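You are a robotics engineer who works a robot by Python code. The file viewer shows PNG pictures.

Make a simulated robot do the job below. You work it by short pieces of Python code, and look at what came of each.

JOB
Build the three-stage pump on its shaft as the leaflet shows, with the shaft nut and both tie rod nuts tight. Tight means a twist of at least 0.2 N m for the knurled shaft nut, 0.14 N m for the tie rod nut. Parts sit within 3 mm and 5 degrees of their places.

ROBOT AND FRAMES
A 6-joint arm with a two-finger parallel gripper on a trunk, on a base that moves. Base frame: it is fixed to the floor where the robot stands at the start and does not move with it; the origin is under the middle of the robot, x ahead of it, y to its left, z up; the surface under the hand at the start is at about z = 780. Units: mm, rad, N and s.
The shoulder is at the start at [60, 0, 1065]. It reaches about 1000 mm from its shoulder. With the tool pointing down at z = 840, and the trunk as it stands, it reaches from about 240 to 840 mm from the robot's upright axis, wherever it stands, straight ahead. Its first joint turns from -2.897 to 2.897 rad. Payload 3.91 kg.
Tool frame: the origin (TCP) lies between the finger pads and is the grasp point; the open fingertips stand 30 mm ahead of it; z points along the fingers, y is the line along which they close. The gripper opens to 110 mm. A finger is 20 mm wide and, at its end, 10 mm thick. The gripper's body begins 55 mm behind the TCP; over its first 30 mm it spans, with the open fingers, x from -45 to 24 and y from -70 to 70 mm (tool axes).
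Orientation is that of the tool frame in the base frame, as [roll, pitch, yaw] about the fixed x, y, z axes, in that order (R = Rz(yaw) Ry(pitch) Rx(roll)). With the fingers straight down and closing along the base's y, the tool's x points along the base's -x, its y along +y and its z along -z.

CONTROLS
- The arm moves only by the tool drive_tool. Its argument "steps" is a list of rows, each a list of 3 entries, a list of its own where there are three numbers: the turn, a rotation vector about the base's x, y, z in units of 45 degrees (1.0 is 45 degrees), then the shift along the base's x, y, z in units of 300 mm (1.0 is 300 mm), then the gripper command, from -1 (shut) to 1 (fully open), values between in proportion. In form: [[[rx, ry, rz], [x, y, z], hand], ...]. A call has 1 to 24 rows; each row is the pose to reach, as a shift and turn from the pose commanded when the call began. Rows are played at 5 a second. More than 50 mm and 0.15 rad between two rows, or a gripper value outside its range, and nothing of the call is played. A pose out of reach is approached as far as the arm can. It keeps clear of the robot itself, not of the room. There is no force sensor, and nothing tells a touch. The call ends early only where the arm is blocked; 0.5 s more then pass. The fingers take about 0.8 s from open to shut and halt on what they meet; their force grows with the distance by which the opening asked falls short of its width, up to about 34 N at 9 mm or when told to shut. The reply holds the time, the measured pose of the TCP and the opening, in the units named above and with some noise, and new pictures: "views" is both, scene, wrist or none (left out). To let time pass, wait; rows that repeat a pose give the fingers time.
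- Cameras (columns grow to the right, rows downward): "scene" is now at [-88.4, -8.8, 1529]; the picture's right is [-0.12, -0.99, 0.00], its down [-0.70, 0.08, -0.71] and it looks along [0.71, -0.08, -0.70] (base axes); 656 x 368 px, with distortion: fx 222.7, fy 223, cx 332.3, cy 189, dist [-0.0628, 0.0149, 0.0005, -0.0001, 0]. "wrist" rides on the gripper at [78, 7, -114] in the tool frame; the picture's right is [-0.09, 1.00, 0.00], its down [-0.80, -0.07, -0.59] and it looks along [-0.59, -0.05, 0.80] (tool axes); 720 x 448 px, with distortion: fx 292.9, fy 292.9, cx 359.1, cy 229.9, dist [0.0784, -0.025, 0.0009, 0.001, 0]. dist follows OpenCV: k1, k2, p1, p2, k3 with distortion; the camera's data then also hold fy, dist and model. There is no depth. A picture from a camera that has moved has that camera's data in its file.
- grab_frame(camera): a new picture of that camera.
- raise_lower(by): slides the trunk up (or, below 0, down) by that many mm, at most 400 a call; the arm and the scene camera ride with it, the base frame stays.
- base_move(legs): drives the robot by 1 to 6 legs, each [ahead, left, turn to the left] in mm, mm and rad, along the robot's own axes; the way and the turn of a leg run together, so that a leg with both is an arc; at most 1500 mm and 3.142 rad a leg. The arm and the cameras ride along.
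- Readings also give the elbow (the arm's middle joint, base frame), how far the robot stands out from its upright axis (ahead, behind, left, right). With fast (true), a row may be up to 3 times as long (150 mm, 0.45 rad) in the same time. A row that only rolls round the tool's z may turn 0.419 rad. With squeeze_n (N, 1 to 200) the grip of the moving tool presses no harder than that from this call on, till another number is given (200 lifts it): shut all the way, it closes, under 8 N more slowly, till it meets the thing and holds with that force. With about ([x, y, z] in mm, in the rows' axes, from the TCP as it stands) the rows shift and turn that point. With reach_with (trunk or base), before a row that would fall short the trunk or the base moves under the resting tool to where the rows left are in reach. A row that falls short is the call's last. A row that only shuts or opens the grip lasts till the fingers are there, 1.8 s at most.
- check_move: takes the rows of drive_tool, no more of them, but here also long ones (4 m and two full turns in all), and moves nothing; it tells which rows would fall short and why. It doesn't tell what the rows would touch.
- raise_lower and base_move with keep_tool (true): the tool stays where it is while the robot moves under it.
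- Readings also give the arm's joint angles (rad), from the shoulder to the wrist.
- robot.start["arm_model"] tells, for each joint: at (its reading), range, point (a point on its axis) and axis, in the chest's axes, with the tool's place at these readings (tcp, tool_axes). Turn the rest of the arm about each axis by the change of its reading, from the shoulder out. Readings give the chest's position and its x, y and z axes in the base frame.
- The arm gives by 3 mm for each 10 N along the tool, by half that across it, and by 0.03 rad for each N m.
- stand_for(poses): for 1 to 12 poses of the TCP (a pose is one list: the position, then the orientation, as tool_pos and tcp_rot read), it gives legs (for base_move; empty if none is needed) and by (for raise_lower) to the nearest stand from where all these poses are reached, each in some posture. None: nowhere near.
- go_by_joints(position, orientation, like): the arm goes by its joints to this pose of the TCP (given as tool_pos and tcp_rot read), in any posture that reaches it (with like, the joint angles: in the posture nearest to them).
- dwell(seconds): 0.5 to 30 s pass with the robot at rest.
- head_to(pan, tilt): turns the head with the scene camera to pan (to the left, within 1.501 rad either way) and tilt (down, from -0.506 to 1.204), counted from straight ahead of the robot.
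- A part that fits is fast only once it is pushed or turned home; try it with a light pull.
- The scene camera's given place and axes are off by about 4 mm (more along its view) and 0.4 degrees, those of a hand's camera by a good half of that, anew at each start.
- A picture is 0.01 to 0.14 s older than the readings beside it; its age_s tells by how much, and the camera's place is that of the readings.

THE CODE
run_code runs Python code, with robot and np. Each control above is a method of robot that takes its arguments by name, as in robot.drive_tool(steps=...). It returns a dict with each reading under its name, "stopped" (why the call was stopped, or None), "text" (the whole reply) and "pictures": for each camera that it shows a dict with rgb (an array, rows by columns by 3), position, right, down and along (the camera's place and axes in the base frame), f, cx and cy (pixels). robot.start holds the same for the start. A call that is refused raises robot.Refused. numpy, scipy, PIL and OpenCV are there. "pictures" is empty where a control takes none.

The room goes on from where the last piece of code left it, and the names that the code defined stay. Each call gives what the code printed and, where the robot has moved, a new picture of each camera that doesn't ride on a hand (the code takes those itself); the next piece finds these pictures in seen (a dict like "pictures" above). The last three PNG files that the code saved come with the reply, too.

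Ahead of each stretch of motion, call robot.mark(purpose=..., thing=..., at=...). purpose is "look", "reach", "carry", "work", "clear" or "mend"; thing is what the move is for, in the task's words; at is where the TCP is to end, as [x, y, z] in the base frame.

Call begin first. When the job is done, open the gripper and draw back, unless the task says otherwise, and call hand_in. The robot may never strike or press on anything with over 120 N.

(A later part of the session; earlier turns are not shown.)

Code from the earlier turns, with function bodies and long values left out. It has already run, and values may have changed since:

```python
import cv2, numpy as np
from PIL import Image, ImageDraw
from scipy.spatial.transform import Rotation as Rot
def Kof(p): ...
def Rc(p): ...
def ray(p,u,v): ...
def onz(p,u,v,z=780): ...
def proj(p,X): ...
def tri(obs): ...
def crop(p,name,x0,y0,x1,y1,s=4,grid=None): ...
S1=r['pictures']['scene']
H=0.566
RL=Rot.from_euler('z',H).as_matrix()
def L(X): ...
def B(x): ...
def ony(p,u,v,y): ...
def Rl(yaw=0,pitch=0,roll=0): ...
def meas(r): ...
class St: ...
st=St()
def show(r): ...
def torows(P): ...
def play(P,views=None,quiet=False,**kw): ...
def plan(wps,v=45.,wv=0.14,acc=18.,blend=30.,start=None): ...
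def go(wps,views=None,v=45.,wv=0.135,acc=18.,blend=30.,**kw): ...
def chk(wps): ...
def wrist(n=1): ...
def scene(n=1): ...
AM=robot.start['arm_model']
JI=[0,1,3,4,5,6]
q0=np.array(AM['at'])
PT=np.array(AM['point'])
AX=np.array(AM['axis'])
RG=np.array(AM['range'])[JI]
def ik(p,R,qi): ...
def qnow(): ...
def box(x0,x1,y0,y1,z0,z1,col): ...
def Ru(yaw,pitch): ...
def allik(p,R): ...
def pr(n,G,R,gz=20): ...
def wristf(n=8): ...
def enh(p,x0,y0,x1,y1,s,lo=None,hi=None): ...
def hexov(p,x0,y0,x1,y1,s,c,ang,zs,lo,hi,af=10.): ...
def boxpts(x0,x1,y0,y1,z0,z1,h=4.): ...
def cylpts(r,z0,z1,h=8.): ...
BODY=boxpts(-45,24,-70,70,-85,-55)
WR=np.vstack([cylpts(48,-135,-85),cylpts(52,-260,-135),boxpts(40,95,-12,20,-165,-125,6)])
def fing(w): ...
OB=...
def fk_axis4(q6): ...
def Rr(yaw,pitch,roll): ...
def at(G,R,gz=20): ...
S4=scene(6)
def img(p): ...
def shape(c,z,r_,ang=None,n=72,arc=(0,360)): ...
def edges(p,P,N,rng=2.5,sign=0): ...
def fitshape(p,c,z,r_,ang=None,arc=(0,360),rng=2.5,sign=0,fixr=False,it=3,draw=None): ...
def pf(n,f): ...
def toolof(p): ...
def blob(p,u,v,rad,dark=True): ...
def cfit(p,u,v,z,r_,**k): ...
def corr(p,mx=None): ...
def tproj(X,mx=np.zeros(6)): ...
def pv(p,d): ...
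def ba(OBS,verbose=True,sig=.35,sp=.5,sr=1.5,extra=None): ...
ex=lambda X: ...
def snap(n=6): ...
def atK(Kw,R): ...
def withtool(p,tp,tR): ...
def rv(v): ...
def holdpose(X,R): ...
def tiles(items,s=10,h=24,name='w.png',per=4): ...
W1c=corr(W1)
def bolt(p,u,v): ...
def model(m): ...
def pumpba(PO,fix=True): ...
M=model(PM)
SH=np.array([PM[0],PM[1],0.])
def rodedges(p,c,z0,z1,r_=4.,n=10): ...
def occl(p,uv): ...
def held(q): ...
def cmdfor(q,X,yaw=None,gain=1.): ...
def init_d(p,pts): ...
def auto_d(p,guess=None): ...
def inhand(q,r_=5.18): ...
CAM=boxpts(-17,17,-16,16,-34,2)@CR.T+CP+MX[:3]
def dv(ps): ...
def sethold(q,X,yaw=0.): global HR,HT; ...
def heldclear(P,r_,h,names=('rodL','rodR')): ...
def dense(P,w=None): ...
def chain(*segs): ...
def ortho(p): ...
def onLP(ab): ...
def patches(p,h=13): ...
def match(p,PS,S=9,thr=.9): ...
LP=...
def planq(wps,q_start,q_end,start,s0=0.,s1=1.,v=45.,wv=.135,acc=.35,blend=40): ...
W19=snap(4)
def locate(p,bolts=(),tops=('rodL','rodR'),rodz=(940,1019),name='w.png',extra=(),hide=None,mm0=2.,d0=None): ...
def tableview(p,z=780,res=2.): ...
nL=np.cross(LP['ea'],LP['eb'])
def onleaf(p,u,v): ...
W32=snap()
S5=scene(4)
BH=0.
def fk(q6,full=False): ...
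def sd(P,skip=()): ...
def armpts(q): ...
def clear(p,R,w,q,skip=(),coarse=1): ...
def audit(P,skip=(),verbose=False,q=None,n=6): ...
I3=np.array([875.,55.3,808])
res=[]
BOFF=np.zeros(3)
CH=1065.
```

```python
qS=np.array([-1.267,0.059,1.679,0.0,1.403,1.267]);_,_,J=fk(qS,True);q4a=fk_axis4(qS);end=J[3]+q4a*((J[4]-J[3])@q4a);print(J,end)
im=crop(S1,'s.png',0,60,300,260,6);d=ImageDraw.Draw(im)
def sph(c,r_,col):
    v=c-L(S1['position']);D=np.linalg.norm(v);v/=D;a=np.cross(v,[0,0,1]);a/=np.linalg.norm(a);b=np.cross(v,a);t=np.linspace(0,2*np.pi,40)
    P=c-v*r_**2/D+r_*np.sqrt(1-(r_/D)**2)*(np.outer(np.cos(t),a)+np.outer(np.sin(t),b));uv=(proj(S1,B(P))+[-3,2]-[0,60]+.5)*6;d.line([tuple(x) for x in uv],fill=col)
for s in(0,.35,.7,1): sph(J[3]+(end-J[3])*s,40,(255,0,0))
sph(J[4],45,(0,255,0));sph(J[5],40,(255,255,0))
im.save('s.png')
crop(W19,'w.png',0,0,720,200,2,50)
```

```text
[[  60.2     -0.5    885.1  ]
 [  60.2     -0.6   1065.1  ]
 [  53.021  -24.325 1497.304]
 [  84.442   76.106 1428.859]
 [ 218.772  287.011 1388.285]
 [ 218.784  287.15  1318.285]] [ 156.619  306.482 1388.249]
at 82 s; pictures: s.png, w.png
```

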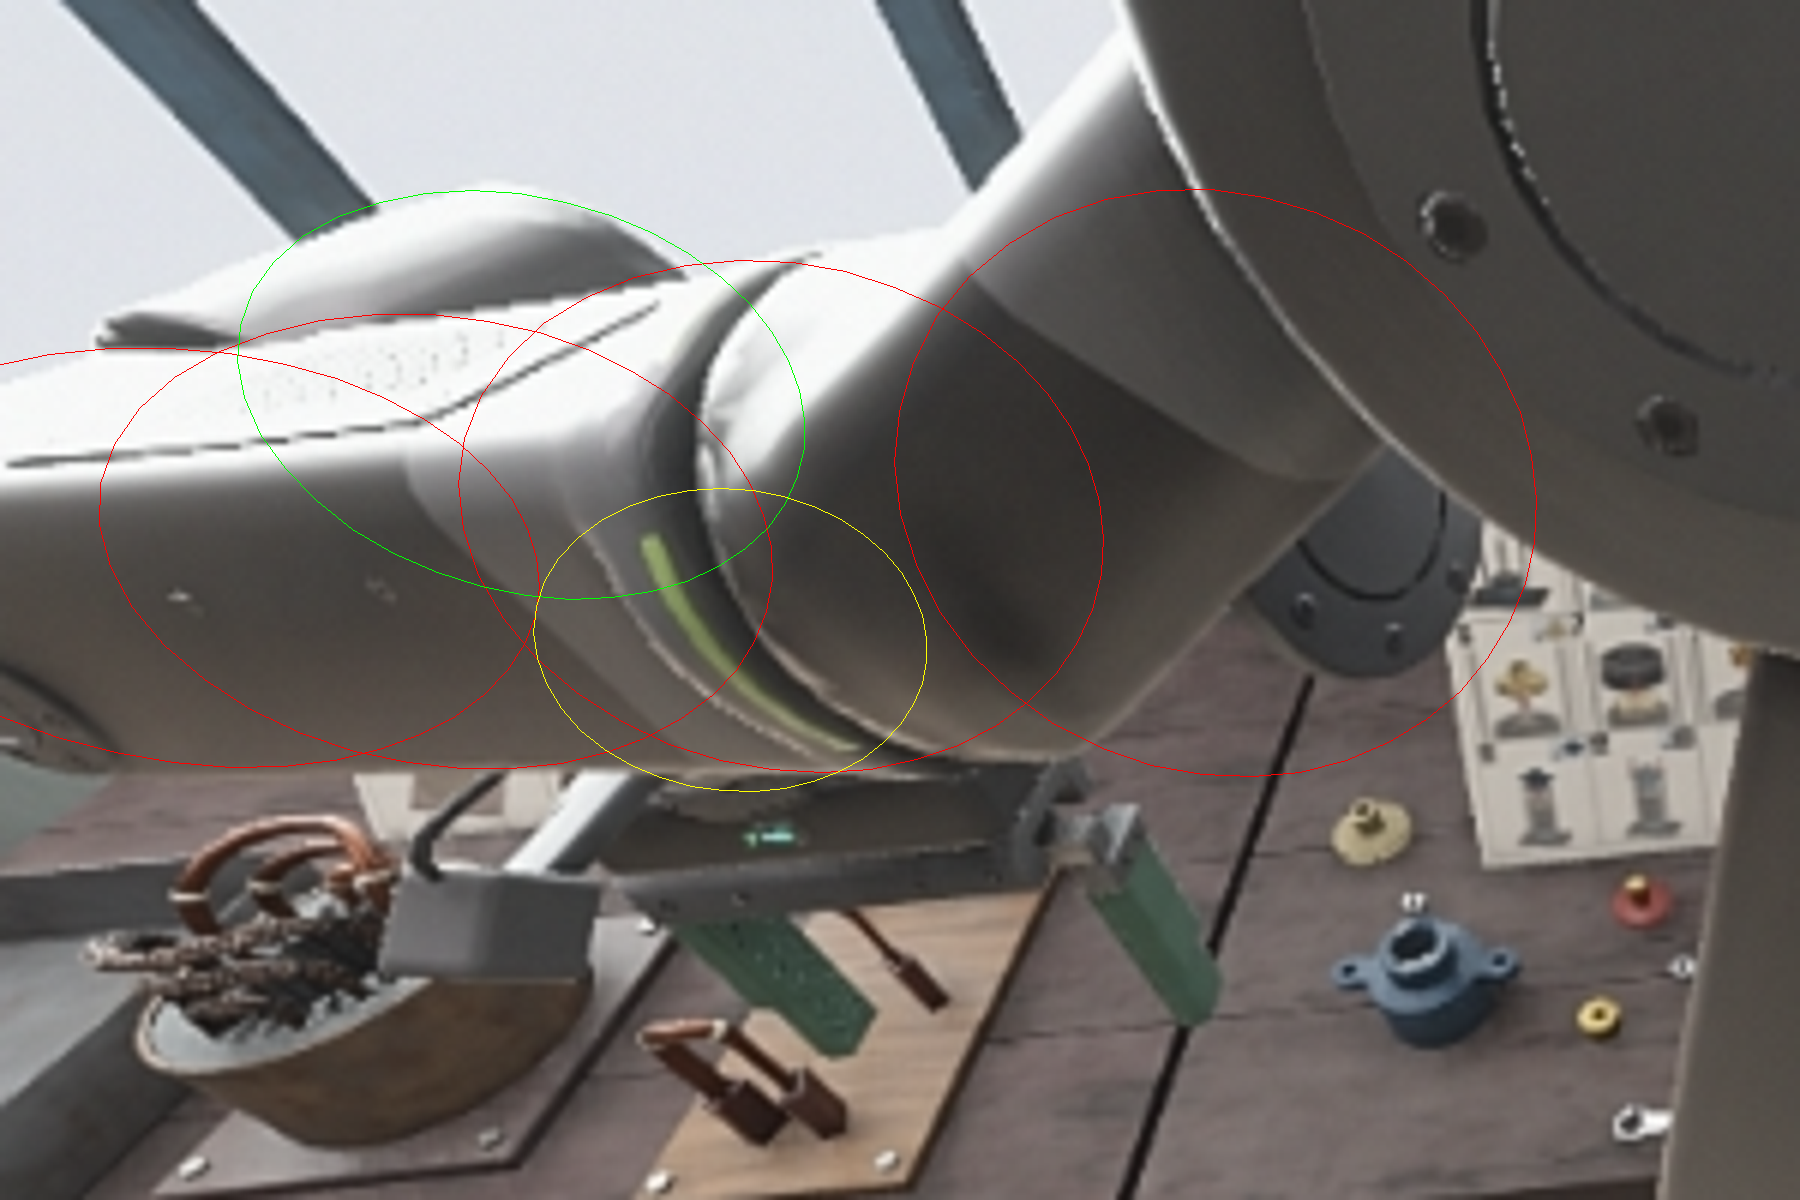

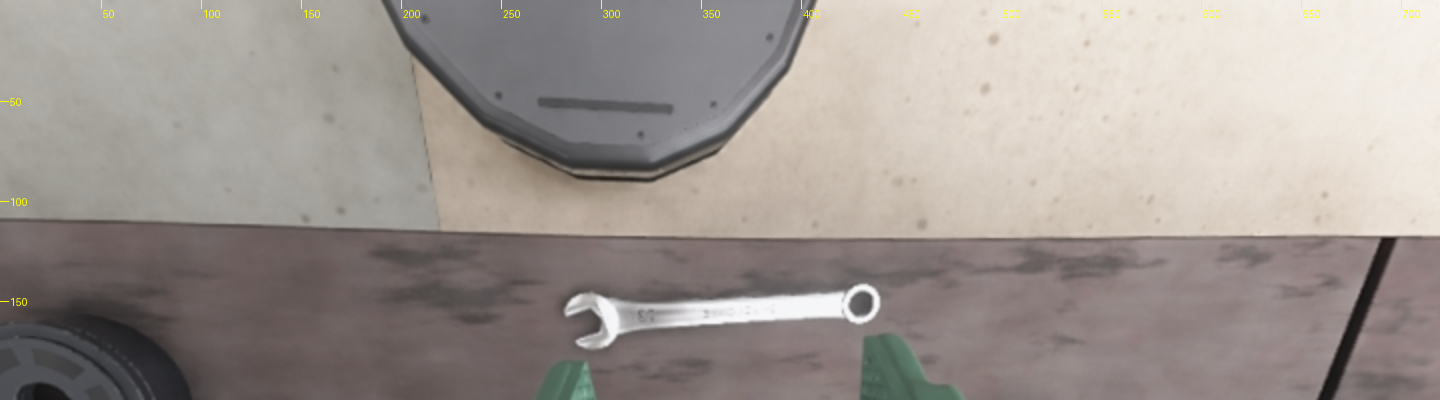

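```python
def armpts(q):
    _,_,J=fk(q,True);q4a=Rot.from_euler('z',BH).as_matrix()@fk_axis4(q);end=J[3]+q4a*((J[4]-J[3])@q4a)
    return [('fore',np.linspace(J[3]-40*q4a,end,14),47),('w5',np.linspace(end,J[4],4),52),('elb',np.linspace(J[2],J[3],5),68),('upper',np.linspace(J[1],J[2],12),68)]
OB['impB']=(875,55.3,28,808)
for bo in[(112,-345),(122,-325)]:
  BOFF=np.array([*bo,0.])
  for ps,ph in[(94,55),(97,55),(100,55),(97,58)]:
    R_=Ru(ps,ph);p_=atK((875,55.3,792.5),R_);q_,e=ik(p_,R_,np.radians([-14,93,24,-120,-69,-108]));print(bo,ps,ph);audit([(p_,R_,30),(p_+[0,0,40],R_,30)],skip=('impB',),q=q_,n=7)
for by in(0,80,150):
  BOFF=np.array([0,by,0.]);print('base y',by)
  R_=Ru(17,55);q_,e=ik(atK(SH+[0,0,975],R_),R_,np.radians([17,30,124,-60,-35,-150]));audit([(atK(SH+[0,0,z],R_),R_,19) for z in np.linspace(975,916,4)],skip=('shaft','stack'),q=q_,n=2)
  R_=Ru(65,62);q_,e=ik(atK(SH+[0,0,1050],R_),R_,np.radians([32,33,110,-111,-68,-139]));audit([(atK(SH+[0,0,z],R_),R_,73) for z in np.linspace(1050,906,4)],skip=('shaft','stack'),q=q_,n=2)
  R_=Ru(25,62);q_,e=ik(atK((759,-229,788),R_),R_,np.radians([28,77,70,-81,-48,-141]));audit([(atK((759,-229,788),R_),R_,96)],skip=('dC',),q=q_,n=5)
BOFF=np.zeros(3)
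```

```text
(112, -345) 94 55
rows 2 q end [ -14.   87.   32. -118.  -66. -109.] maxstep [0. 4. 3. 1. 1. 1.] lim margin [150.  27.  27.  46.  49.  62.] min|q5| 66.0
{'fing-table': 12.1, 'body-gusset': 16.3, 'fore-leaflet': 18.1, 'body-table': 32.2, 'body-wall': 32.2, 'wrist-wall': 41.9, 'w5-wall': 44.8}
(112, -345) 97 55
rows 2 q end [ -14.   89.   27. -120.  -70. -108.] maxstep [0. 4. 3. 0. 1. 1.] lim margin [150.  25.  22.  44.  45.  63.] min|q5| 70.0
{'fing-table': 12.1, 'body-gusset': 20.8, 'fore-leaflet': 21.1, 'body-wall': 26.6, 'wrist-wall': 30.1, 'body-table': 32.2, 'w5-wall': 35.1}
(112, -345) 100 55
rows 2 q end [ -14.   91.   21. -122.  -74. -107.] maxstep [0. 5. 4. 0. 0. 1.] lim margin [150.  22.  15.  42.  41.  65.] min|q5| 74.0
{'fing-table': 12.1, 'wrist-wall': 18.3, 'body-wall': 21.2, 'fore-leaflet': 23.3, 'w5-wall': 25.4, 'body-gusset': 25.8, 'body-table': 32.2}
(112, -345) 97 58
rows 2 q end [ -14.   90.   27. -117.  -71. -110.] maxstep [0. 5. 3. 0. 1. 1.] lim margin [150.  24.  22.  47.  44.  61.] min|q5| 70.0
{'fing-table': 12.1, 'body-gusset': 19.7, 'fore-leaflet': 25.7, 'body-wall': 26.3, 'body-table': 27.4, 'wrist-wall': 29.0, 'w5-wall': 34.2}
(122, -325) 94 55
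rows 2 q end [ -13.   84.   38. -117.  -66. -113.] maxstep [0. 4. 2. 1. 1. 2.] lim margin [151.  30.  34.  47.  49.  57.] min|q5| 65.0
{'fing-table': 12.1, 'fore-leaflet': 13.5, 'body-gusset': 16.3, 'body-table': 32.2, 'body-wall': 32.2, 'wrist-wall': 41.9, 'w5-wall': 44.8}
(122, -325) 97 55
rows 2 q end [ -13.   86.   34. -119.  -69. -112.] maxstep [0. 4. 3. 1. 1. 2.] lim margin [151.  28.  29.  45.  46.  58.] min|q5| 68.0
{'fing-table': 12.1, 'fore-leaflet': 15.8, 'body-gusset': 20.8, 'body-wall': 26.6, 'wrist-wall': 30.1, 'body-table': 32.2, 'w5-wall': 35.1}
(122, -325) 100 55
rows 2 q end [ -13.   88.   29. -121.  -73. -111.] maxstep [0. 4. 3. 0. 1. 1.] lim margin [151.  26.  25.  43.  42.  59.] min|q5| 72.0
{'fing-table': 12.1, 'fore-leaflet': 18.1, 'wrist-wall': 18.3, 'body-wall': 21.2, 'w5-wall': 25.4, 'body-gusset': 25.8, 'body-table': 32.2}
(122, -325) 97 58
rows 2 q end [ -12.   87.   34. -116.  -70. -114.] maxstep [0. 4. 3. 0. 1. 1.] lim margin [151.  27.  29.  48.  45.  56.] min|q5| 69.0
{'fing-table': 12.1, 'body-gusset': 19.7, 'fore-leaflet': 20.2, 'body-wall': 26.3, 'body-table': 27.4, 'wrist-wall': 29.0, 'w5-wall': 34.2}
base y 0
rows 4 q end [   6.   42.  128.  -26.  -46. -175.] maxstep [0. 4. 0. 3. 3. 3.] lim margin [158.  76.  23. 131.  69.  -3.] min|q5| 37.0
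{'fing-rodR': 19.4, 'fing-rodL': 24.6}
rows 4 q end [  32.   53.  110. -106.  -66. -161.] maxstep [0. 6. 2. 3. 3. 7.] lim margin [131.  65.  42.  50.  42.  11.] min|q5| 66.0
{'body-rodR': 10.2, 'fing-rodR': 11.0}
rows 1 q end [  30.   77.   72.  -75.  -48. -146.] maxstep  lim margin [134.  41.  70.  89.  67.  26.] min|q5| 48.0
{'fing-table': 7.6, 'body-table': 16.6, 'wrist-table': 28.1, 'w5-table': 42.6, 'fore-table': 47.6}
base y 80
rows 4 q end [  23.   43.  125.  -46.  -47. -170.] maxstep [1. 3. 0. 4. 2. 4.] lim margin [140.  75.  26. 109.  68.   2.] min|q5| 41.0
{'fing-rodR': 19.4, 'fing-rodL': 24.6}
rows 4 q end [  42.   55.  101. -116.  -71. -156.] maxstep [0. 6. 2. 2. 3. 6.] lim margin [122.  63.  51.  43.  35.  16.] min|q5| 71.0
{'body-rodR': 10.2, 'fing-rodR': 11.0}
rows 1 q end [  37.   81.   61.  -87.  -51. -136.] maxstep  lim margin [127.  37.  59.  77.  64.  36.] min|q5| 51.0
{'fing-table': 7.6, 'body-table': 16.6, 'wrist-table': 28.1, 'w5-table': 35.0, 'fore-table': 40.0}
base y 150
rows 4 q end [  35.   45.  120.  -62.  -47. -164.] maxstep [1. 3. 0. 4. 1. 4.] lim margin [127.  73.  32.  92.  68.   8.] min|q5| 44.0
{'fing-rodR': 19.4, 'fing-rodL': 24.6}
rows 4 q end [  48.   58.   92. -123.  -77. -152.] maxstep [0. 5. 1. 1. 4. 5.] lim margin [116.  60.  60.  38.  29.  20.] min|q5| 77.0
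{'body-rodR': 10.2, 'fing-rodR': 11.0}
rows 1 q end [  43.   86.   49.  -97.  -55. -126.] maxstep  lim margin [121.  32.  47.  67.  60.  46.] min|q5| 55.0
{'fing-table': 7.6, 'body-table': 16.6, 'wrist-table': 28.1, 'w5-table': 28.4, 'fore-table': 33.4}
at 82 s; pictures: none, as the robot has not moved
```

```python
Rg=Ru(97,57);qa=qnow()
for Kf in[(830,-200,1100),(800,-220,1110),(780,-240,1120)]:
    BOFF=np.array([112,-345,0.]);pb=atK(Kf,Rg);qb,e=ik(pb,Rg,np.radians([5,55,55,-105,-80,-110]));BOFF=np.zeros(3)
    worst={};T=[]
    for s in np.linspace(0,1,25):
        q=qa+(qb-qa)*s;p,R=fk(q);T.append(p)
        for k,v in clear(p,R,110,q,coarse=3).items(): worst[k]=min(worst.get(k,1e9),v)
    T=np.array(T);u=(T[-1]-T[0])/np.linalg.norm(T[-1]-T[0]);D=T-T[0];dev=np.linalg.norm(D-np.outer(np.clip(D@u,0,np.linalg.norm(T[-1]-T[0])),u),axis=1).max()
    print(Kf,e,np.degrees(qb).round(0),'dev',dev.round(0),'zmin',T[:,2].min().round(0),'xmax',T[:,0].max().round(0),{k:round(float(v)) for k,v in sorted(worst.items(),key=lambda x:x[1])[:4]})
```

```text
(830, -200, 1100) 2.2737367544323206e-15 [   7.   58.   49. -125.  -92. -112.] dev 183.0 zmin 1109.0 xmax 883.0 {'fing-leaflet': 38, 'fing-gusset': 41, 'fing-wall': 47, 'w5-gusset': 68}
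(800, -220, 1110) 2.2737367544323206e-15 [   9.   53.   57. -126.  -92. -115.] dev 171.0 zmin 1109.0 xmax 870.0 {'fing-leaflet': 38, 'fing-gusset': 41, 'fing-wall': 61, 'body-gusset': 76}
(780, -240, 1120) 1.7053025658242404e-15 [  11.   50.   60. -127.  -93. -117.] dev 164.0 zmin 1109.0 xmax 863.0 {'fing-leaflet': 38, 'fing-gusset': 41, 'fing-wall': 69, 'body-gusset': 72}
at 82 s; pictures: none, as the robot has not moved
```

```python
BOFF=np.array([112,-345,0.]);pb=atK((800,-220,1110),Rg);qb,e=ik(pb,Rg,np.radians([5,55,55,-105,-80,-110]));BOFF=np.zeros(3)
def byjoints(p,R,q):
    like=np.zeros(7);like[JI]=q
    r=robot.go_by_joints(position=B(p).tolist(),orientation=Rot.from_matrix(RL@R).as_euler('xyz').tolist(),like=like.tolist())
    st.p,st.R,st.last=np.array(p,float),R,r;show(r);return r
robot.mark(purpose='reach',thing='third impeller',at=B(atK((875,55.3,792.5),Rg)).tolist())
r=byjoints(pb-[112,-345,0],Rg,qb);print(np.degrees(qnow()).round(0))
def basepose(r):
    x,y,h=r['robot x, y, heading'];return L((x,y,0)),h-H
def basemove(a,l):
    global BOFF,BH
    b0,h0=basepose(st.last);r=robot.base_move(legs=[[float(a),float(l),0.]]);st.last=r;b1,h1=basepose(r)
    Rz=Rot.from_euler('z',h1-h0).as_matrix();st.p=b1+Rz@(st.p-b0);st.R=Rz@st.R;BOFF,BH=b1,h1;print('base',b1,h1);show(r);return r
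if np.abs(qnow()-qb).max()<.1:
    r=basemove(112,-345)
    W33=snap();crop(W33,'w.png',0,0,720,300,2,20)
```

```text
t 85.9 pos [ 691.3  105.2 1134.1] err [ 0.9  0.  -0.2] roterr [ 0.003  0.003 -0.   ] w 109.6 stop None q [0.162, 0.92, 0.0, 0.995, -2.201, -1.609, -2.009]
[   9.   53.   57. -126.  -92. -115.]
base [ 119.372 -349.166    0.   ] -0.0020000000000000018
t 88.3 pos [ 801.8 -243.9 1135.8] err [-8.2  1.4  1.5] roterr [ 0.001  0.003 -0.003] w 109.6 stop None q [0.176, 0.922, 0.0, 0.993, -2.199, -1.623, -2.019]
cam-derived tool [ 801.  -244.4 1134.7] d [-9.1  0.9  0.4] dr [ 0.002 -0.    -0.   ]
at 88 s; pictures: scene, w.png
```

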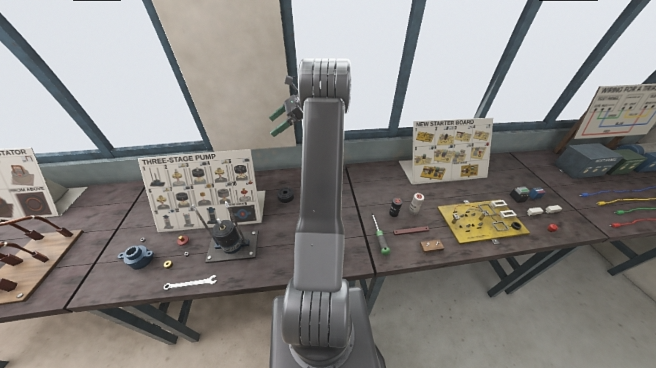

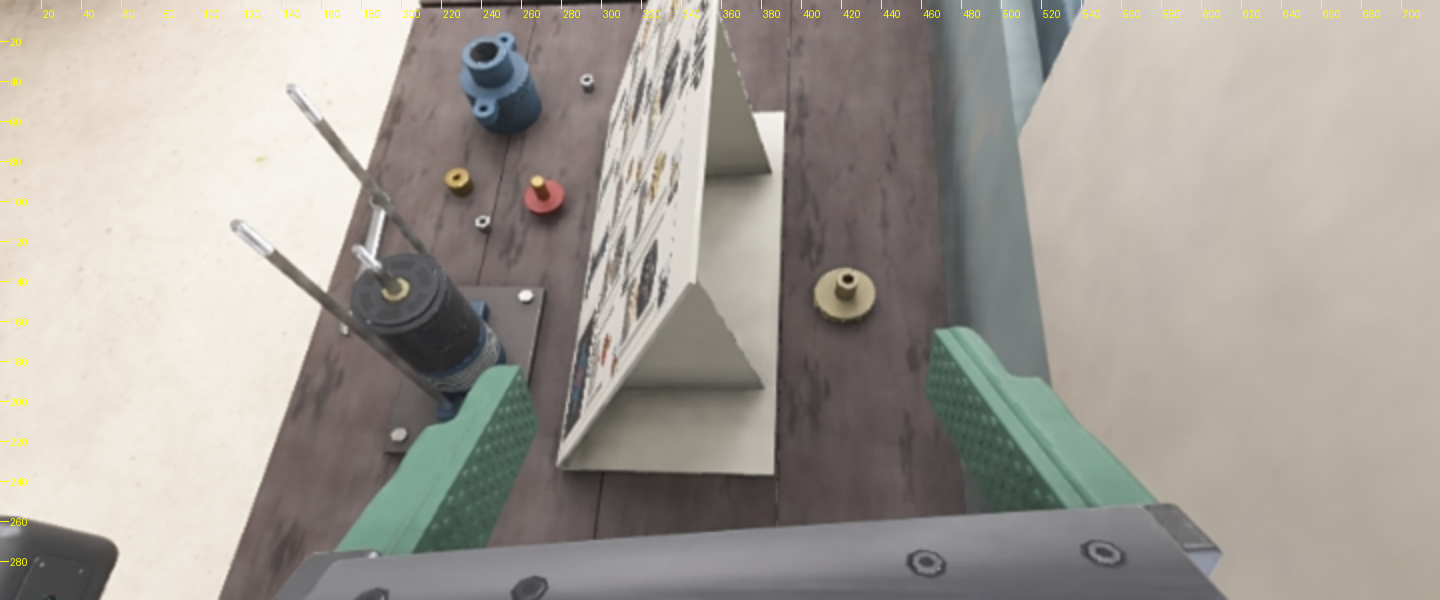

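```python
print(st.last['text']);print(L(st.last['chest position']),fk(qnow())[0])
r=robot.dwell(seconds=.5);st.last=r;print(r['text']);print(basepose(r),L(r['chest position']))
W33=snap()
for k in('rodL','rodR','shaft','bLF','bRN'): print(k,proj(W33,B(M[k])))
print(proj(W33,B(I3)))
crop(W33,'w.png',100,20,500,260,4,20)
```

```text
clock: 88.3
tool_pos: [1040.3, -213.3, 1135.8]
tcp_rot: [-3.136, -0.996, 2.249]
grip_width: 109.6
joint angles: [0.176, 0.922, 0.0, 0.993, -2.199, -1.623, -2.019]
elbow: [851.3, -519.6, 1366.8]
trunk travel left (down, up): [-480.0, 60.0]
robot x, y, heading: [520.7, -668.1, 0.564]
stands out: [767.0, 280.0, 283.0, 280.0]
chest position: [510.3, -662.2, 1067.3]
chest axes: [[0.8457, 0.5337, -0.0017], [-0.5336, 0.8456, -0.0105], [-0.0041, 0.0098, 0.9999]]
head pan, tilt: [-0.117, 0.777]
[ 113.758 -338.609 1067.3  ] [ 807.557 -255.668 1136.085]
clock: 88.8
tool_pos: [1041.2, -215.1, 1135.2]
tcp_rot: [-3.136, -0.996, 2.249]
grip_width: 109.6
joint angles: [0.178, 0.922, 0.0, 0.993, -2.199, -1.623, -2.019]
elbow: [854.6, -525.1, 1362.4]
trunk travel left (down, up): [-480.0, 60.0]
robot x, y, heading: [520.8, -668.1, 0.564]
stands out: [767.0, 280.0, 282.0, 280.0]
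chest position: [510.7, -662.6, 1067.3]
chest axes: [[0.8457, 0.5336, -0.0018], [-0.5336, 0.8457, -0.01], [-0.0038, 0.0094, 0.9999]]
head pan, tilt: [-0.117, 0.777]
(array([ 119.456, -349.22 ,    0.   ]), -0.0020000000000000018) [ 113.881 -339.161 1067.3  ]
cam-derived tool [ 801.6 -245.6 1135.8] d [-8.4 -0.3  1.5] dr [0.002 0.002 0.   ]
rodL [[146.634  42.191]]
rodR [[118.89  110.412]]
shaft [[179.225 122.903]]
bLF [[263.724 147.117]]
bRN [[200.301 216.345]]
[[424.735 138.195]]
at 89 s; pictures: scene, w.png
```

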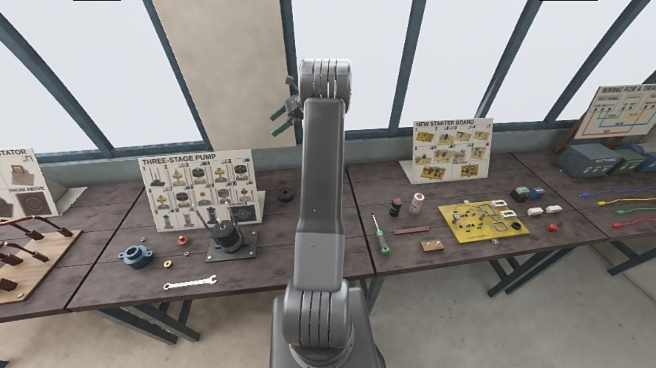

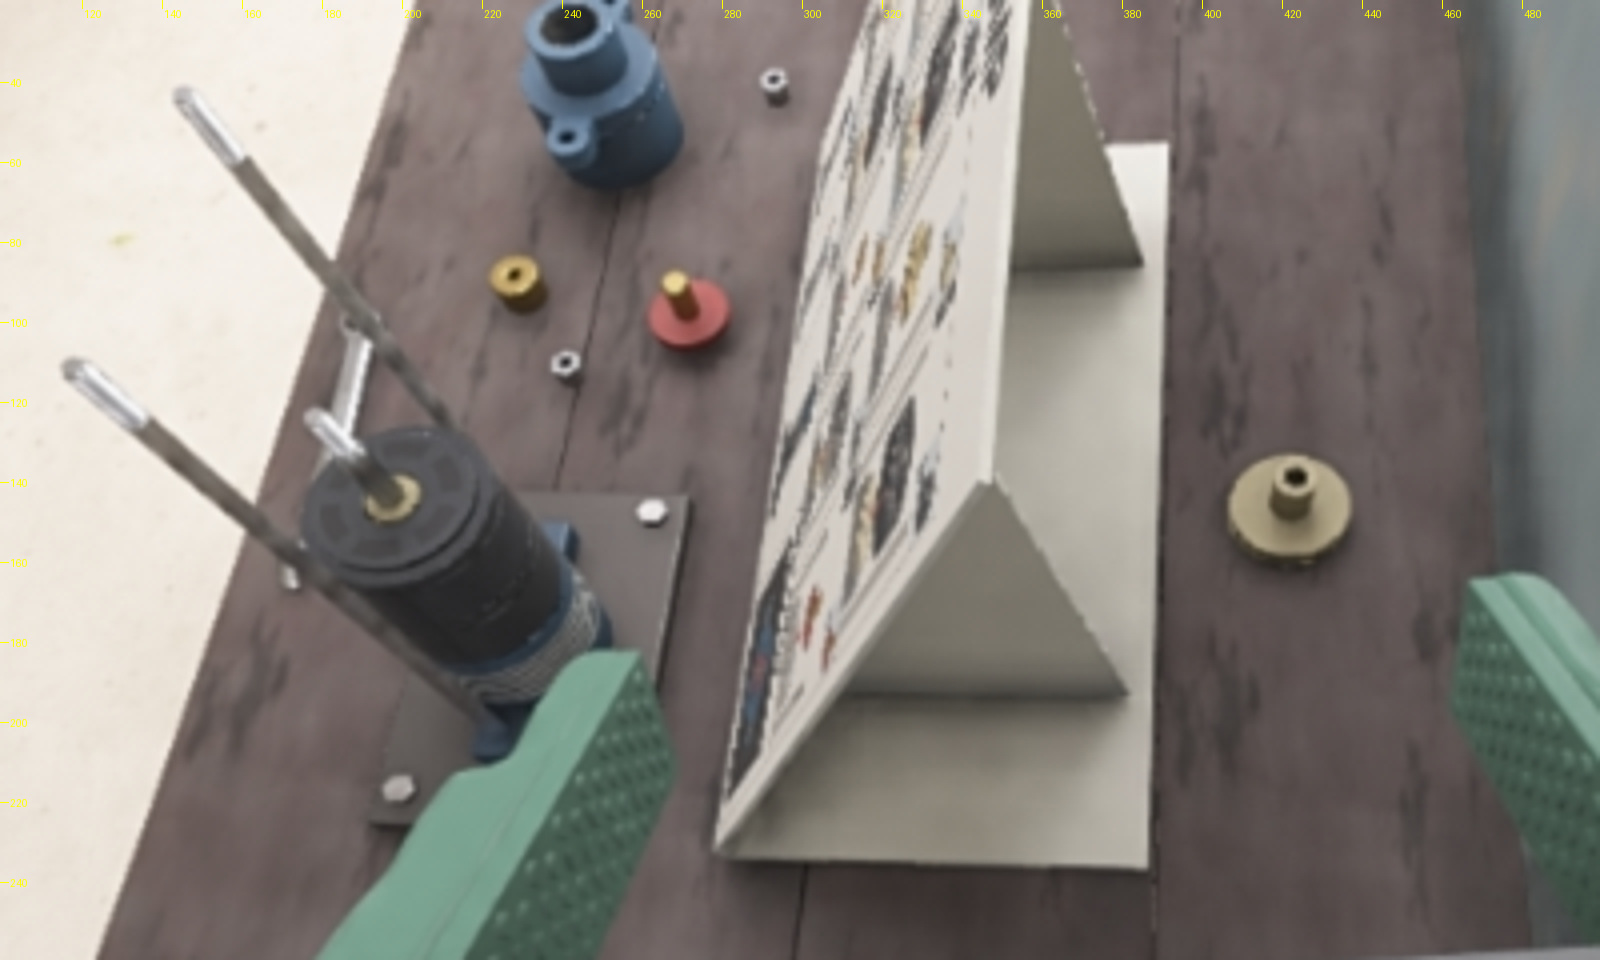

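```python
print('sill corner',L(tri([(W33,508.5,67),(W32,238.5,80)])[0]),tri([(W33,508.5,67),(W32,238.5,80)])[1])
X,e=tri([(W33,423.3,138.8),(W32,334.33,164.92)]);print('imp',L(X),e)
print('gusset',ony(W33,381.5,193,-46),ony(W33,365,166,-46),ony(W33,348.5,138.5,-46),'top corner',onleaf(W33,346,140))
CHR=np.eye(3);CHP=np.array([0,0,1065.])
def setchest(r):
    global CHR,CHP
    CHR=RL.T@np.array(r['chest axes']).T;CHP=L(r['chest position'])
def fk(q6,full=False):
    q=np.zeros(7);q[JI]=q6
    R=np.eye(3);t=np.zeros(3);pts=[]
    for j in JI:
        pts.append(R@PT[j]+t)
        Rj=Rot.from_rotvec(AX[j]/np.linalg.norm(AX[j])*(q[j]-q0[j])).as_matrix()
        t=t+R@(PT[j]-Rj@PT[j]);R=R@Rj
    p=CHR@(R@np.array(AM['tcp'])+t)+CHP;Rt=CHR@R@np.array(AM['tool_axes']).T
    return (p,Rt,np.array(pts)@CHR.T+CHP) if full else (p,Rt)
def armpts(q):
    _,_,J=fk(q,True);q4a=CHR@fk_axis4(q);end=J[3]+q4a*((J[4]-J[3])@q4a)
    return [('fore',np.linspace(J[3]-40*q4a,end,14),47),('w5',np.linspace(end,J[4],4),52),('elb',np.linspace(J[2],J[3],5),68),('upper',np.linspace(J[1],J[2],12),68)]
setchest(st.last);st.p,Rm=meas(st.last);st.R=Rg.copy();print(fk(qnow())[0],st.p,Rot.from_matrix(Rm@Rg.T).as_rotvec())
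for ph in(57,60):
    Rg2=Ru(97,ph);K=np.array([875,55.3,792.5])
    wps=[(atK((862,-190,990),Rg2),Rg2,80),(atK((880,-60,875),Rg2),Rg2,56),(atK(K+[1,-8,42],Rg2),Rg2,50),(atK(K,Rg2),Rg2,32)]
    P=plan(wps,v=35);audit(dense(P),skip=('impB',),n=8)
print(robot.check_move(steps=torows(P))['text'])
```

```text
sill corner [988.032 112.161 901.842] [array([ 0.8, -0.5]), array([0.8, 0.9])]
imp [873.883  55.03  807.361] [array([ 0.8, -0.3]), array([0.6, 0.8])]
gusset [800.594 -46.    784.081] [775.31  -46.    871.788] [756.711 -46.    937.376] top corner [ 772.73  -129.309 1042.952]
[ 802.465 -246.99  1136.203] [ 801.627 -245.933 1135.2  ] [ 0.001  0.003 -0.005]
rows 45 q end [ -14.   93.   25. -117.  -70. -112.] maxstep [1. 1. 1. 0. 1. 1.] lim margin [150.  25.  23.  38.  22.  54.] min|q5| 70.0
{'fing-table': 12.1, 'body-gusset': 20.1, 'body-wall': 22.3, 'wrist-wall': 25.2, 'fore-leaflet': 25.4, 'body-table': 29.0, 'w5-wall': 30.3, 'elb-leaflet': 40.8}
rows 45 q end [ -14.   94.   25. -114.  -71. -113.] maxstep [1. 1. 1. 0. 1. 1.] lim margin [150.  24.  23.  38.  22.  53.] min|q5| 71.0
{'fing-table': 12.1, 'body-gusset': 18.9, 'body-wall': 22.1, 'wrist-wall': 24.2, 'body-table': 24.3, 'w5-wall': 29.5, 'fore-leaflet': 29.6, 'w5-table': 34.5}
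every row is in reach
at 89 s; pictures: scene
```

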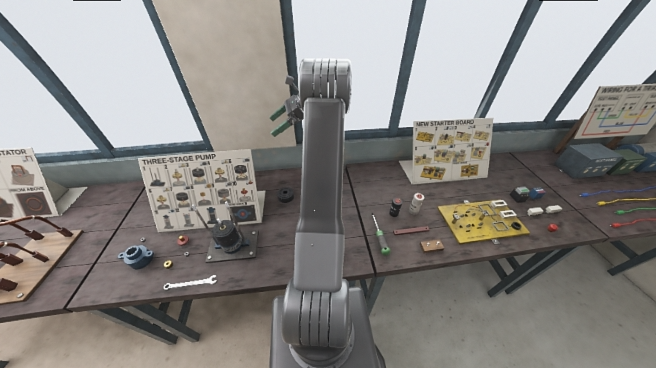

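```python
Rg=Ru(97,57);K=np.array([874.5,55.2,792.5])
P=plan([(atK((858,-190,990),Rg),Rg,80),(atK((878,-60,875),Rg),Rg,56),(atK(K+[1,-6,42],Rg),Rg,50)],v=35,acc=12);audit(dense(P),n=5)
r=play(P);setchest(r);print(CHP,CHR[:,2])
W34=snap();crop(W34,'w.png',0,0,720,300,2,20)
for z in(806,808,810):
    f=min([fitshape(W34,L(onz(W34,*blob(W34,*proj(W34,B(I3))[0],14),z)),z,5.25,ang=a,rng=2,sign=1) for a in(8,20,32)],key=lambda f:f['rms']);pf(('hex',z),f)
    pf('disc',fitshape(W34,f['c'],z-19.7,27.7,arc=(10,180)))
```

```text
rows 45 q end [ -13.   88.   29. -117.  -71. -111.] maxstep [1. 1. 1. 0. 1. 1.] lim margin [151.  30.  27.  38.  22.  54.] min|q5| 71.0
{'body-wall': 24.0, 'fing-impB': 26.1, 'fore-leaflet': 26.7, 'wrist-wall': 26.9, 'body-gusset': 31.3}
t 92.8 pos [877.8  31.4 858.4] err [-0.1  2.  -0.4] roterr [ 0.007  0.006 -0.003] w 50.7 stop None q [-0.23, 1.534, 0.0, 0.513, -2.042, -1.243, -1.937]
[ 113.803 -338.164 1066.3  ] [0.002 0.011 1.   ]
cam-derived tool [877.4  30.4 859.6] d [-0.6  1.   0.8] dr [0.005 0.004 0.002]
('hex', 806) {'c': array([874.88,  54.78]), 'r': np.float64(5.23), 'ang': np.float64(21.4), 'uv': array([367.12, 217.55]), 'rms': 0.07}
disc {'c': array([874.83,  54.55]), 'r': np.float64(28.08), 'ang': np.float64(0.0), 'uv': array([368.41, 228.45]), 'rms': 0.15}
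('hex', 808) {'c': array([875.03,  53.93]), 'r': np.float64(5.17), 'ang': np.float64(21.2), 'uv': array([367.12, 217.55]), 'rms': 0.07}
disc {'c': array([874.97,  53.78]), 'r': np.float64(27.8), 'ang': np.float64(0.0), 'uv': array([368.41, 228.45]), 'rms': 0.15}
('hex', 810) {'c': array([875.18,  53.07]), 'r': np.float64(5.11), 'ang': np.float64(21.2), 'uv': array([367.12, 217.55]), 'rms': 0.08}
disc {'c': array([875.11,  53.01]), 'r': np.float64(27.53), 'ang': np.float64(0.0), 'uv': array([368.41, 228.45]), 'rms': 0.15}
at 93 s; pictures: scene, w.png
```

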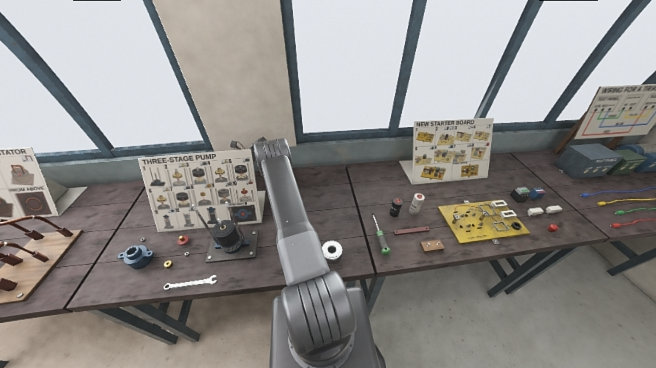

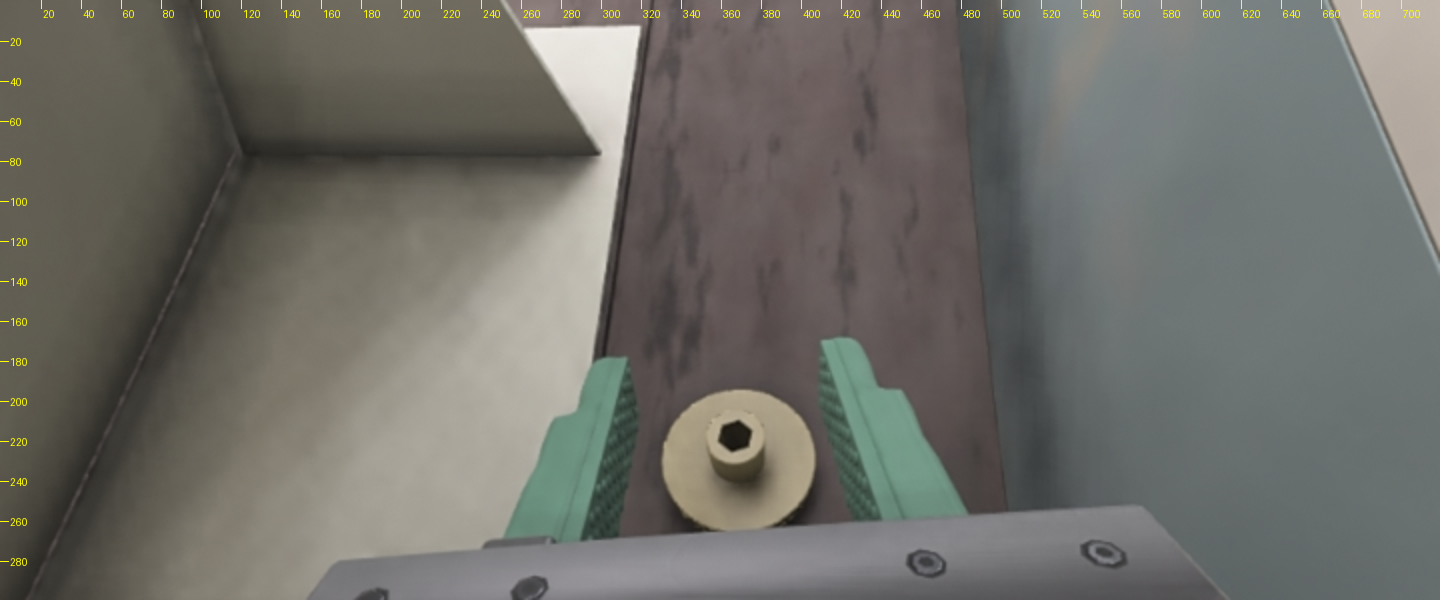

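```python
Kw=np.array([875.0,54.1,793]);tp=atK(Kw,Rg)-W34['d'];print(tp-st.p)
P=plan([(tp+[0,0,18],Rg,38),(tp,Rg,32)],acc=12,blend=10)+[(tp,Rg,0)]
r=play(P)
W35=snap()
crop(W35,'w.png',290,130,440,275,8,10)
for z in(805,807,809):
    f=fitshape(W35,L(onz(W35,*blob(W35,*proj(W35,B((*Kw[:2],807)))[0],14),z)),z,5.25,ang=21,rng=2,sign=1);pf(('hex',z),f)
```

```text
[  0.073   3.868 -42.314]
t 95.4 pos [879.5  33.3 816.1] err [ 1.5  0.  -0.4] roterr [ 0.003  0.003 -0.005] w 18.5 stop None q [-0.234, 1.616, 0.0, 0.457, -2.035, -1.222, -1.958]
cam-derived tool [877.3  31.  816.8] d [-0.7 -2.2  0.3] dr [ 0.001  0.001 -0.004]
('hex', 805) {'c': array([874.61,  53.12]), 'r': np.float64(5.36), 'ang': np.float64(21.7), 'uv': array([362.17, 190.32]), 'rms': 0.09}
('hex', 807) {'c': array([874.81,  52.06]), 'r': np.float64(5.28), 'ang': np.float64(21.7), 'uv': array([362.18, 190.32]), 'rms': 0.09}
('hex', 809) {'c': array([875.  ,  50.98]), 'r': np.float64(5.2), 'ang': np.float64(21.8), 'uv': array([362.17, 190.33]), 'rms': 0.09}
at 95 s; pictures: scene, w.png
```

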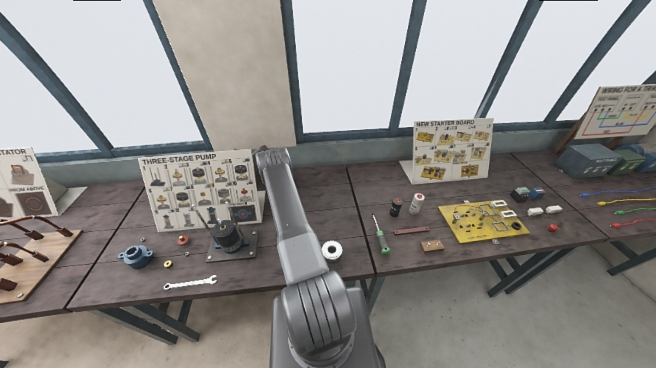

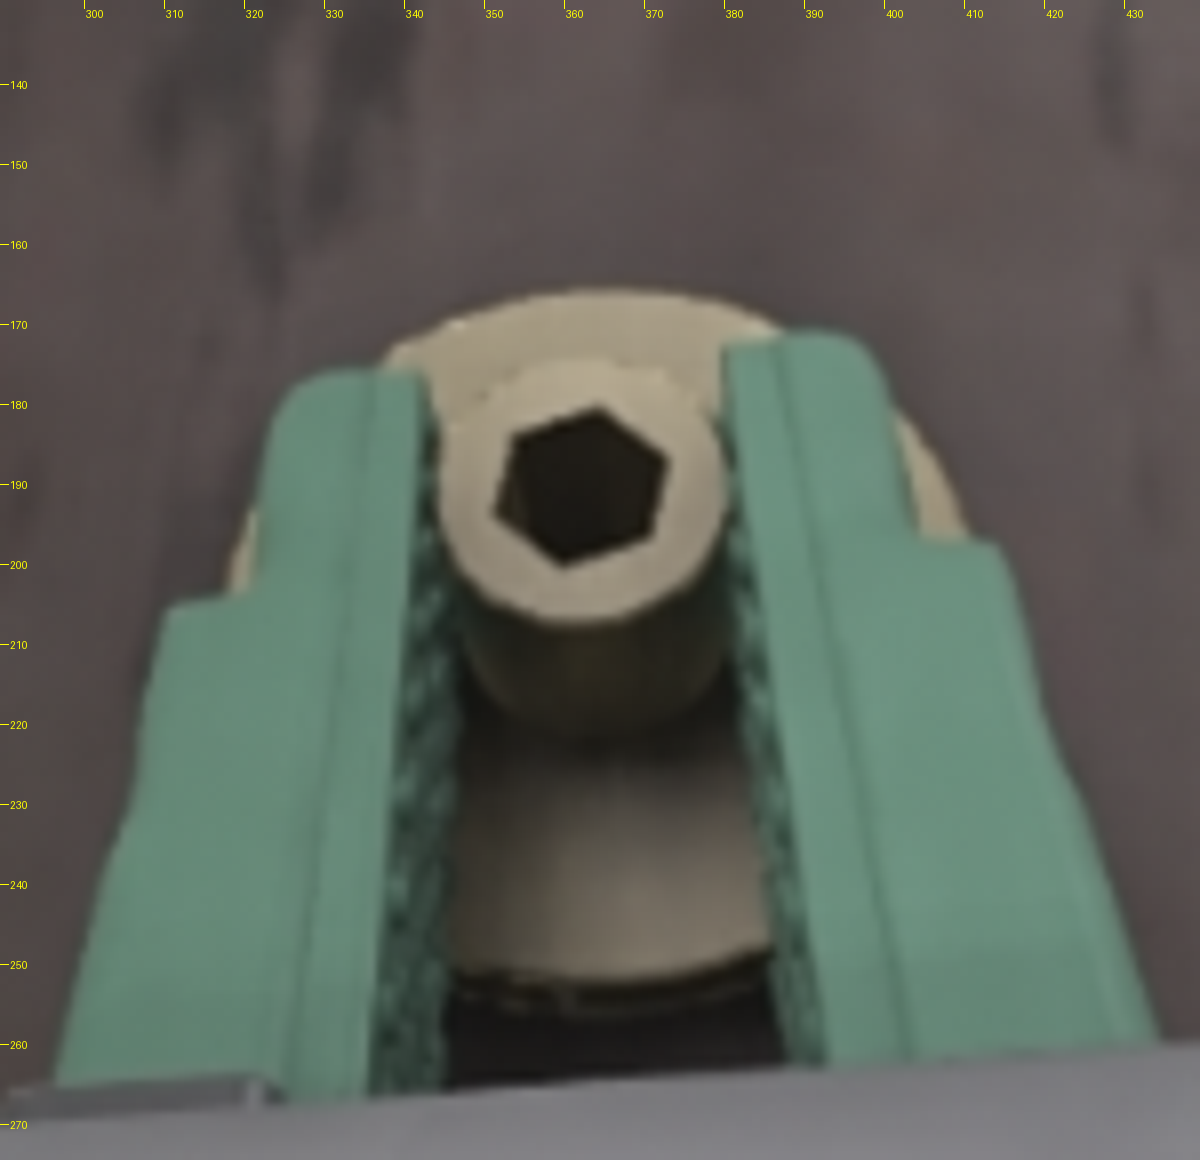

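```python
sethold(W35,(874.81,52.06,807),81.7);OB.pop('impB',None)
Rp=Ru(15.7,57);sv=(CHR.copy(),CHP.copy())
for bx,by in[(0,170),(0,210),(30,210),(30,250)]:
  CHR=np.eye(3);CHP=np.array([bx,by,1065.]);print('base',bx,by)
  q_,e=ik(holdpose(SH+[0,0,985],Rp),Rp,np.radians([35,30,120,-80,-40,-140]));audit([(holdpose(SH+[0,0,z],Rp),Rp,19) for z in np.linspace(985,930,3)],skip=('shaft','stack'),q=q_,n=2)
  R_=Ru(20,62);q_,e=ik(atK((759,-229,788),R_),R_,np.radians([43,86,49,-97,-55,-126]));audit([(atK((759,-229,788),R_),R_,96)],skip=('dC',),q=q_,n=7)
CHR,CHP=sv
```

```text
HT [ 3.346  0.009 23.107]
base 0 170
rows 3 q end [  38.   46.  119.  -63.  -49. -165.] maxstep [1. 4. 0. 4. 2. 5.] lim margin [125.  72.  33.  93.  66.   7.] min|q5| 47.0
{'fing-rodR': 19.9, 'fing-rodL': 25.0}
rows 1 q end [  43.   85.   49.  -94.  -52. -127.] maxstep  lim margin [121.  33.  47.  70.  63.  45.] min|q5| 52.0
{'fing-table': 7.6, 'body-table': 16.6, 'wrist-table': 28.1, 'w5-table': 28.6, 'fore-table': 33.6, 'body-leaflet': 51.4, 'fing-leaflet': 60.1}
base 0 210
rows 3 q end [  44.   48.  115.  -71.  -50. -160.] maxstep [1. 4. 0. 4. 1. 5.] lim margin [119.  70.  37.  85.  65.  12.] min|q5| 48.0
{'fing-rodR': 19.9, 'fing-rodL': 25.0}
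rows 1 q end [  46.   89.   40. -100.  -55. -120.] maxstep  lim margin [118.  29.  38.  64.  60.  52.] min|q5| 55.0
{'fing-table': 7.6, 'body-table': 16.6, 'w5-table': 24.7, 'wrist-table': 28.1, 'fore-table': 29.7, 'body-leaflet': 51.4, 'fing-leaflet': 60.1}
base 30 210
rows 3 q end [  47.   47.  118.  -73.  -51. -163.] maxstep [1. 4. 0. 4. 1. 5.] lim margin [115.  71.  33.  83.  64.   9.] min|q5| 50.0
{'fing-rodR': 19.9, 'fing-rodL': 25.0}
rows 1 q end [  47.   86.   47.  -98.  -55. -125.] maxstep  lim margin [117.  32.  45.  66.  60.  47.] min|q5| 55.0
{'fing-table': 7.6, 'body-table': 16.6, 'w5-table': 27.8, 'wrist-table': 28.1, 'fore-table': 32.8, 'body-leaflet': 51.4, 'elb-rodR': 53.2}
base 30 250
rows 3 q end [  52.   48.  113.  -81.  -52. -158.] maxstep [1. 4. 0. 4. 0. 5.] lim margin [111.  70.  39.  76.  63.  14.] min|q5| 52.0
{'fing-rodR': 19.9, 'fing-rodL': 25.0}
rows 1 q end [  50.   90.   36. -103.  -59. -118.] maxstep  lim margin [114.  28.  34.  61.  56.  54.] min|q5| 59.0
{'fing-table': 7.6, 'body-table': 16.6, 'w5-table': 23.9, 'wrist-table': 28.1, 'fore-table': 28.9, 'body-leaflet': 51.4, 'elb-rodR': 52.7}
at 95 s; pictures: none, as the robot has not moved
```

```python
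R2=Ru(80,57)
wps=[(holdpose((876,50,850),Rg),Rg,0),(holdpose((878,-60,895),Rg),Rg,0),(holdpose((845,-215,1000),Ru(92,57)),Ru(92,57),0),(holdpose((760,-400,1070),Ru(60,57)),Ru(60,57),0),(holdpose((584,-594,1085),Rp),Rp,0)]
P=plan(wps,v=42,acc=12);audit(dense(P,19),n=6);print(len(P))
c=robot.check_move(steps=torows(P[:24]));print(c['text'])
robot.mark(purpose='carry',thing='third impeller',at=B(holdpose(SH+[0,0,932.8],Rp)).tolist())
if 'every row' in c['text']:
    r=play(P)
    W36=snap(2);crop(W36,'w.png',0,0,720,300,2,20)
```

```text
rows 69 q end [  56.   26.  115. -100.  -54. -132.] maxstep [2. 2. 3. 1. 1. 1.] lim margin [108.  26.  24.  41.  33.  40.] min|q5| 54.0
{'fing-table': 14.5, 'body-gusset': 21.3, 'body-wall': 23.8, 'fore-leaflet': 26.7, 'wrist-wall': 26.8, 'body-table': 31.4}
23
every row is in reach
t 101.1 pos [ 564.3 -600.6 1093.5] err [ 0.7 -0.9 -1.3] roterr [-0.004 -0.001 -0.001] w 18.5 stop None q [0.96, 0.459, 0.0, 2.009, -1.726, -0.935, -2.313]
cam-derived tool [ 563.  -598.9 1092.4] d [-0.6  0.8 -2.3] dr [-0.006 -0.002  0.   ]
at 101 s; pictures: scene, w.png
```

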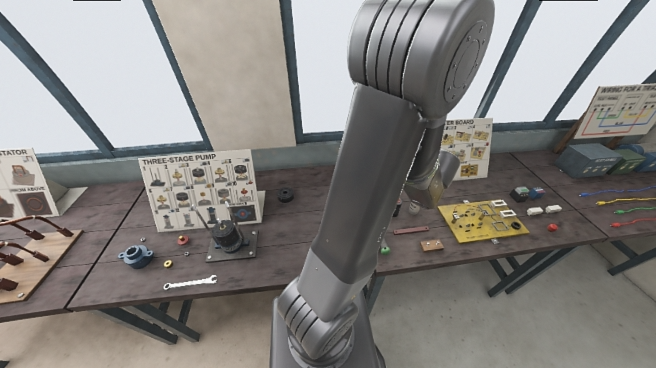

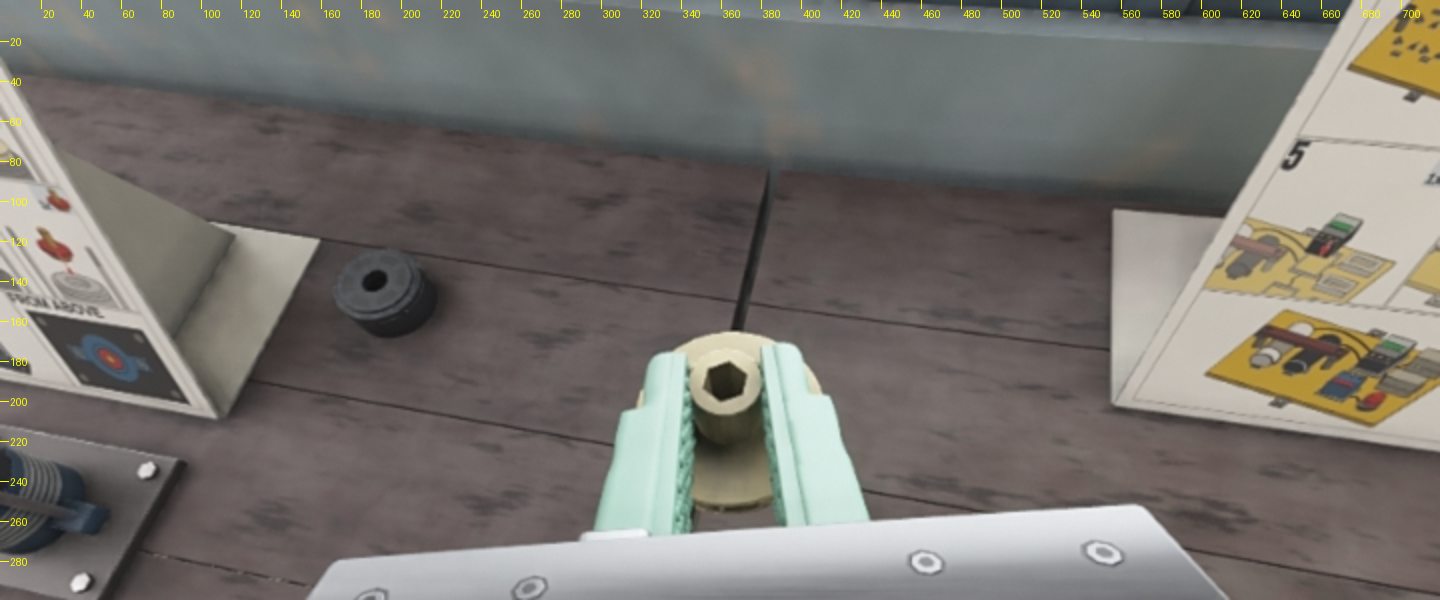

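```python
r=basemove(-114,539)
r=robot.dwell(seconds=.5);st.last=r;setchest(r);st.p,Rm=meas(r);st.R=Rot.from_euler('z',basepose(r)[1]+.002).as_matrix()@Rp;show(r);print(CHP,CHR[:,2])
W37=snap();Q37=locate(W37,rodz=(900,1019),bolts=('bLF','bRF','bLN'));held(Q37)
```

```text
base [  0.258 192.478   0.   ] -0.006999999999999895
t 104.3 pos [ 451.9  -65.9 1090.6] err [ 8.8 -5.7 -4.2] roterr [ 0.005 -0.002  0.001] w 18.5 stop None q [0.944, 0.44, 0.0, 2.026, -1.712, -0.923, -2.311]
t 104.8 pos [ 451.8  -65.5 1090.8] err [0. 0. 0.] roterr [ 0.004 -0.002 -0.   ] w 18.5 stop None q [0.944, 0.44, 0.0, 2.026, -1.712, -0.923, -2.311]
[   0.553  187.907 1065.1  ] [ 0.    -0.001  1.   ]
cam-derived tool [ 451.   -65.7 1091.8] d [-0.9 -0.2  1. ] dr [ 0.002 -0.002 -0.   ]
locate leaf 121 [-0.4  0.2  0.6 -1.2  1.2 -0.8] all [-1.1  1.7  1.5 -3.6  1.5 -3.6] n 56 med res 0.2
held at [ 470.24  -59.08 1083.42] off axis [-51.74 -26.48] tilt mrad [-2.2  0.3] yaw 0.1
at 105 s; pictures: scene, w.png
```

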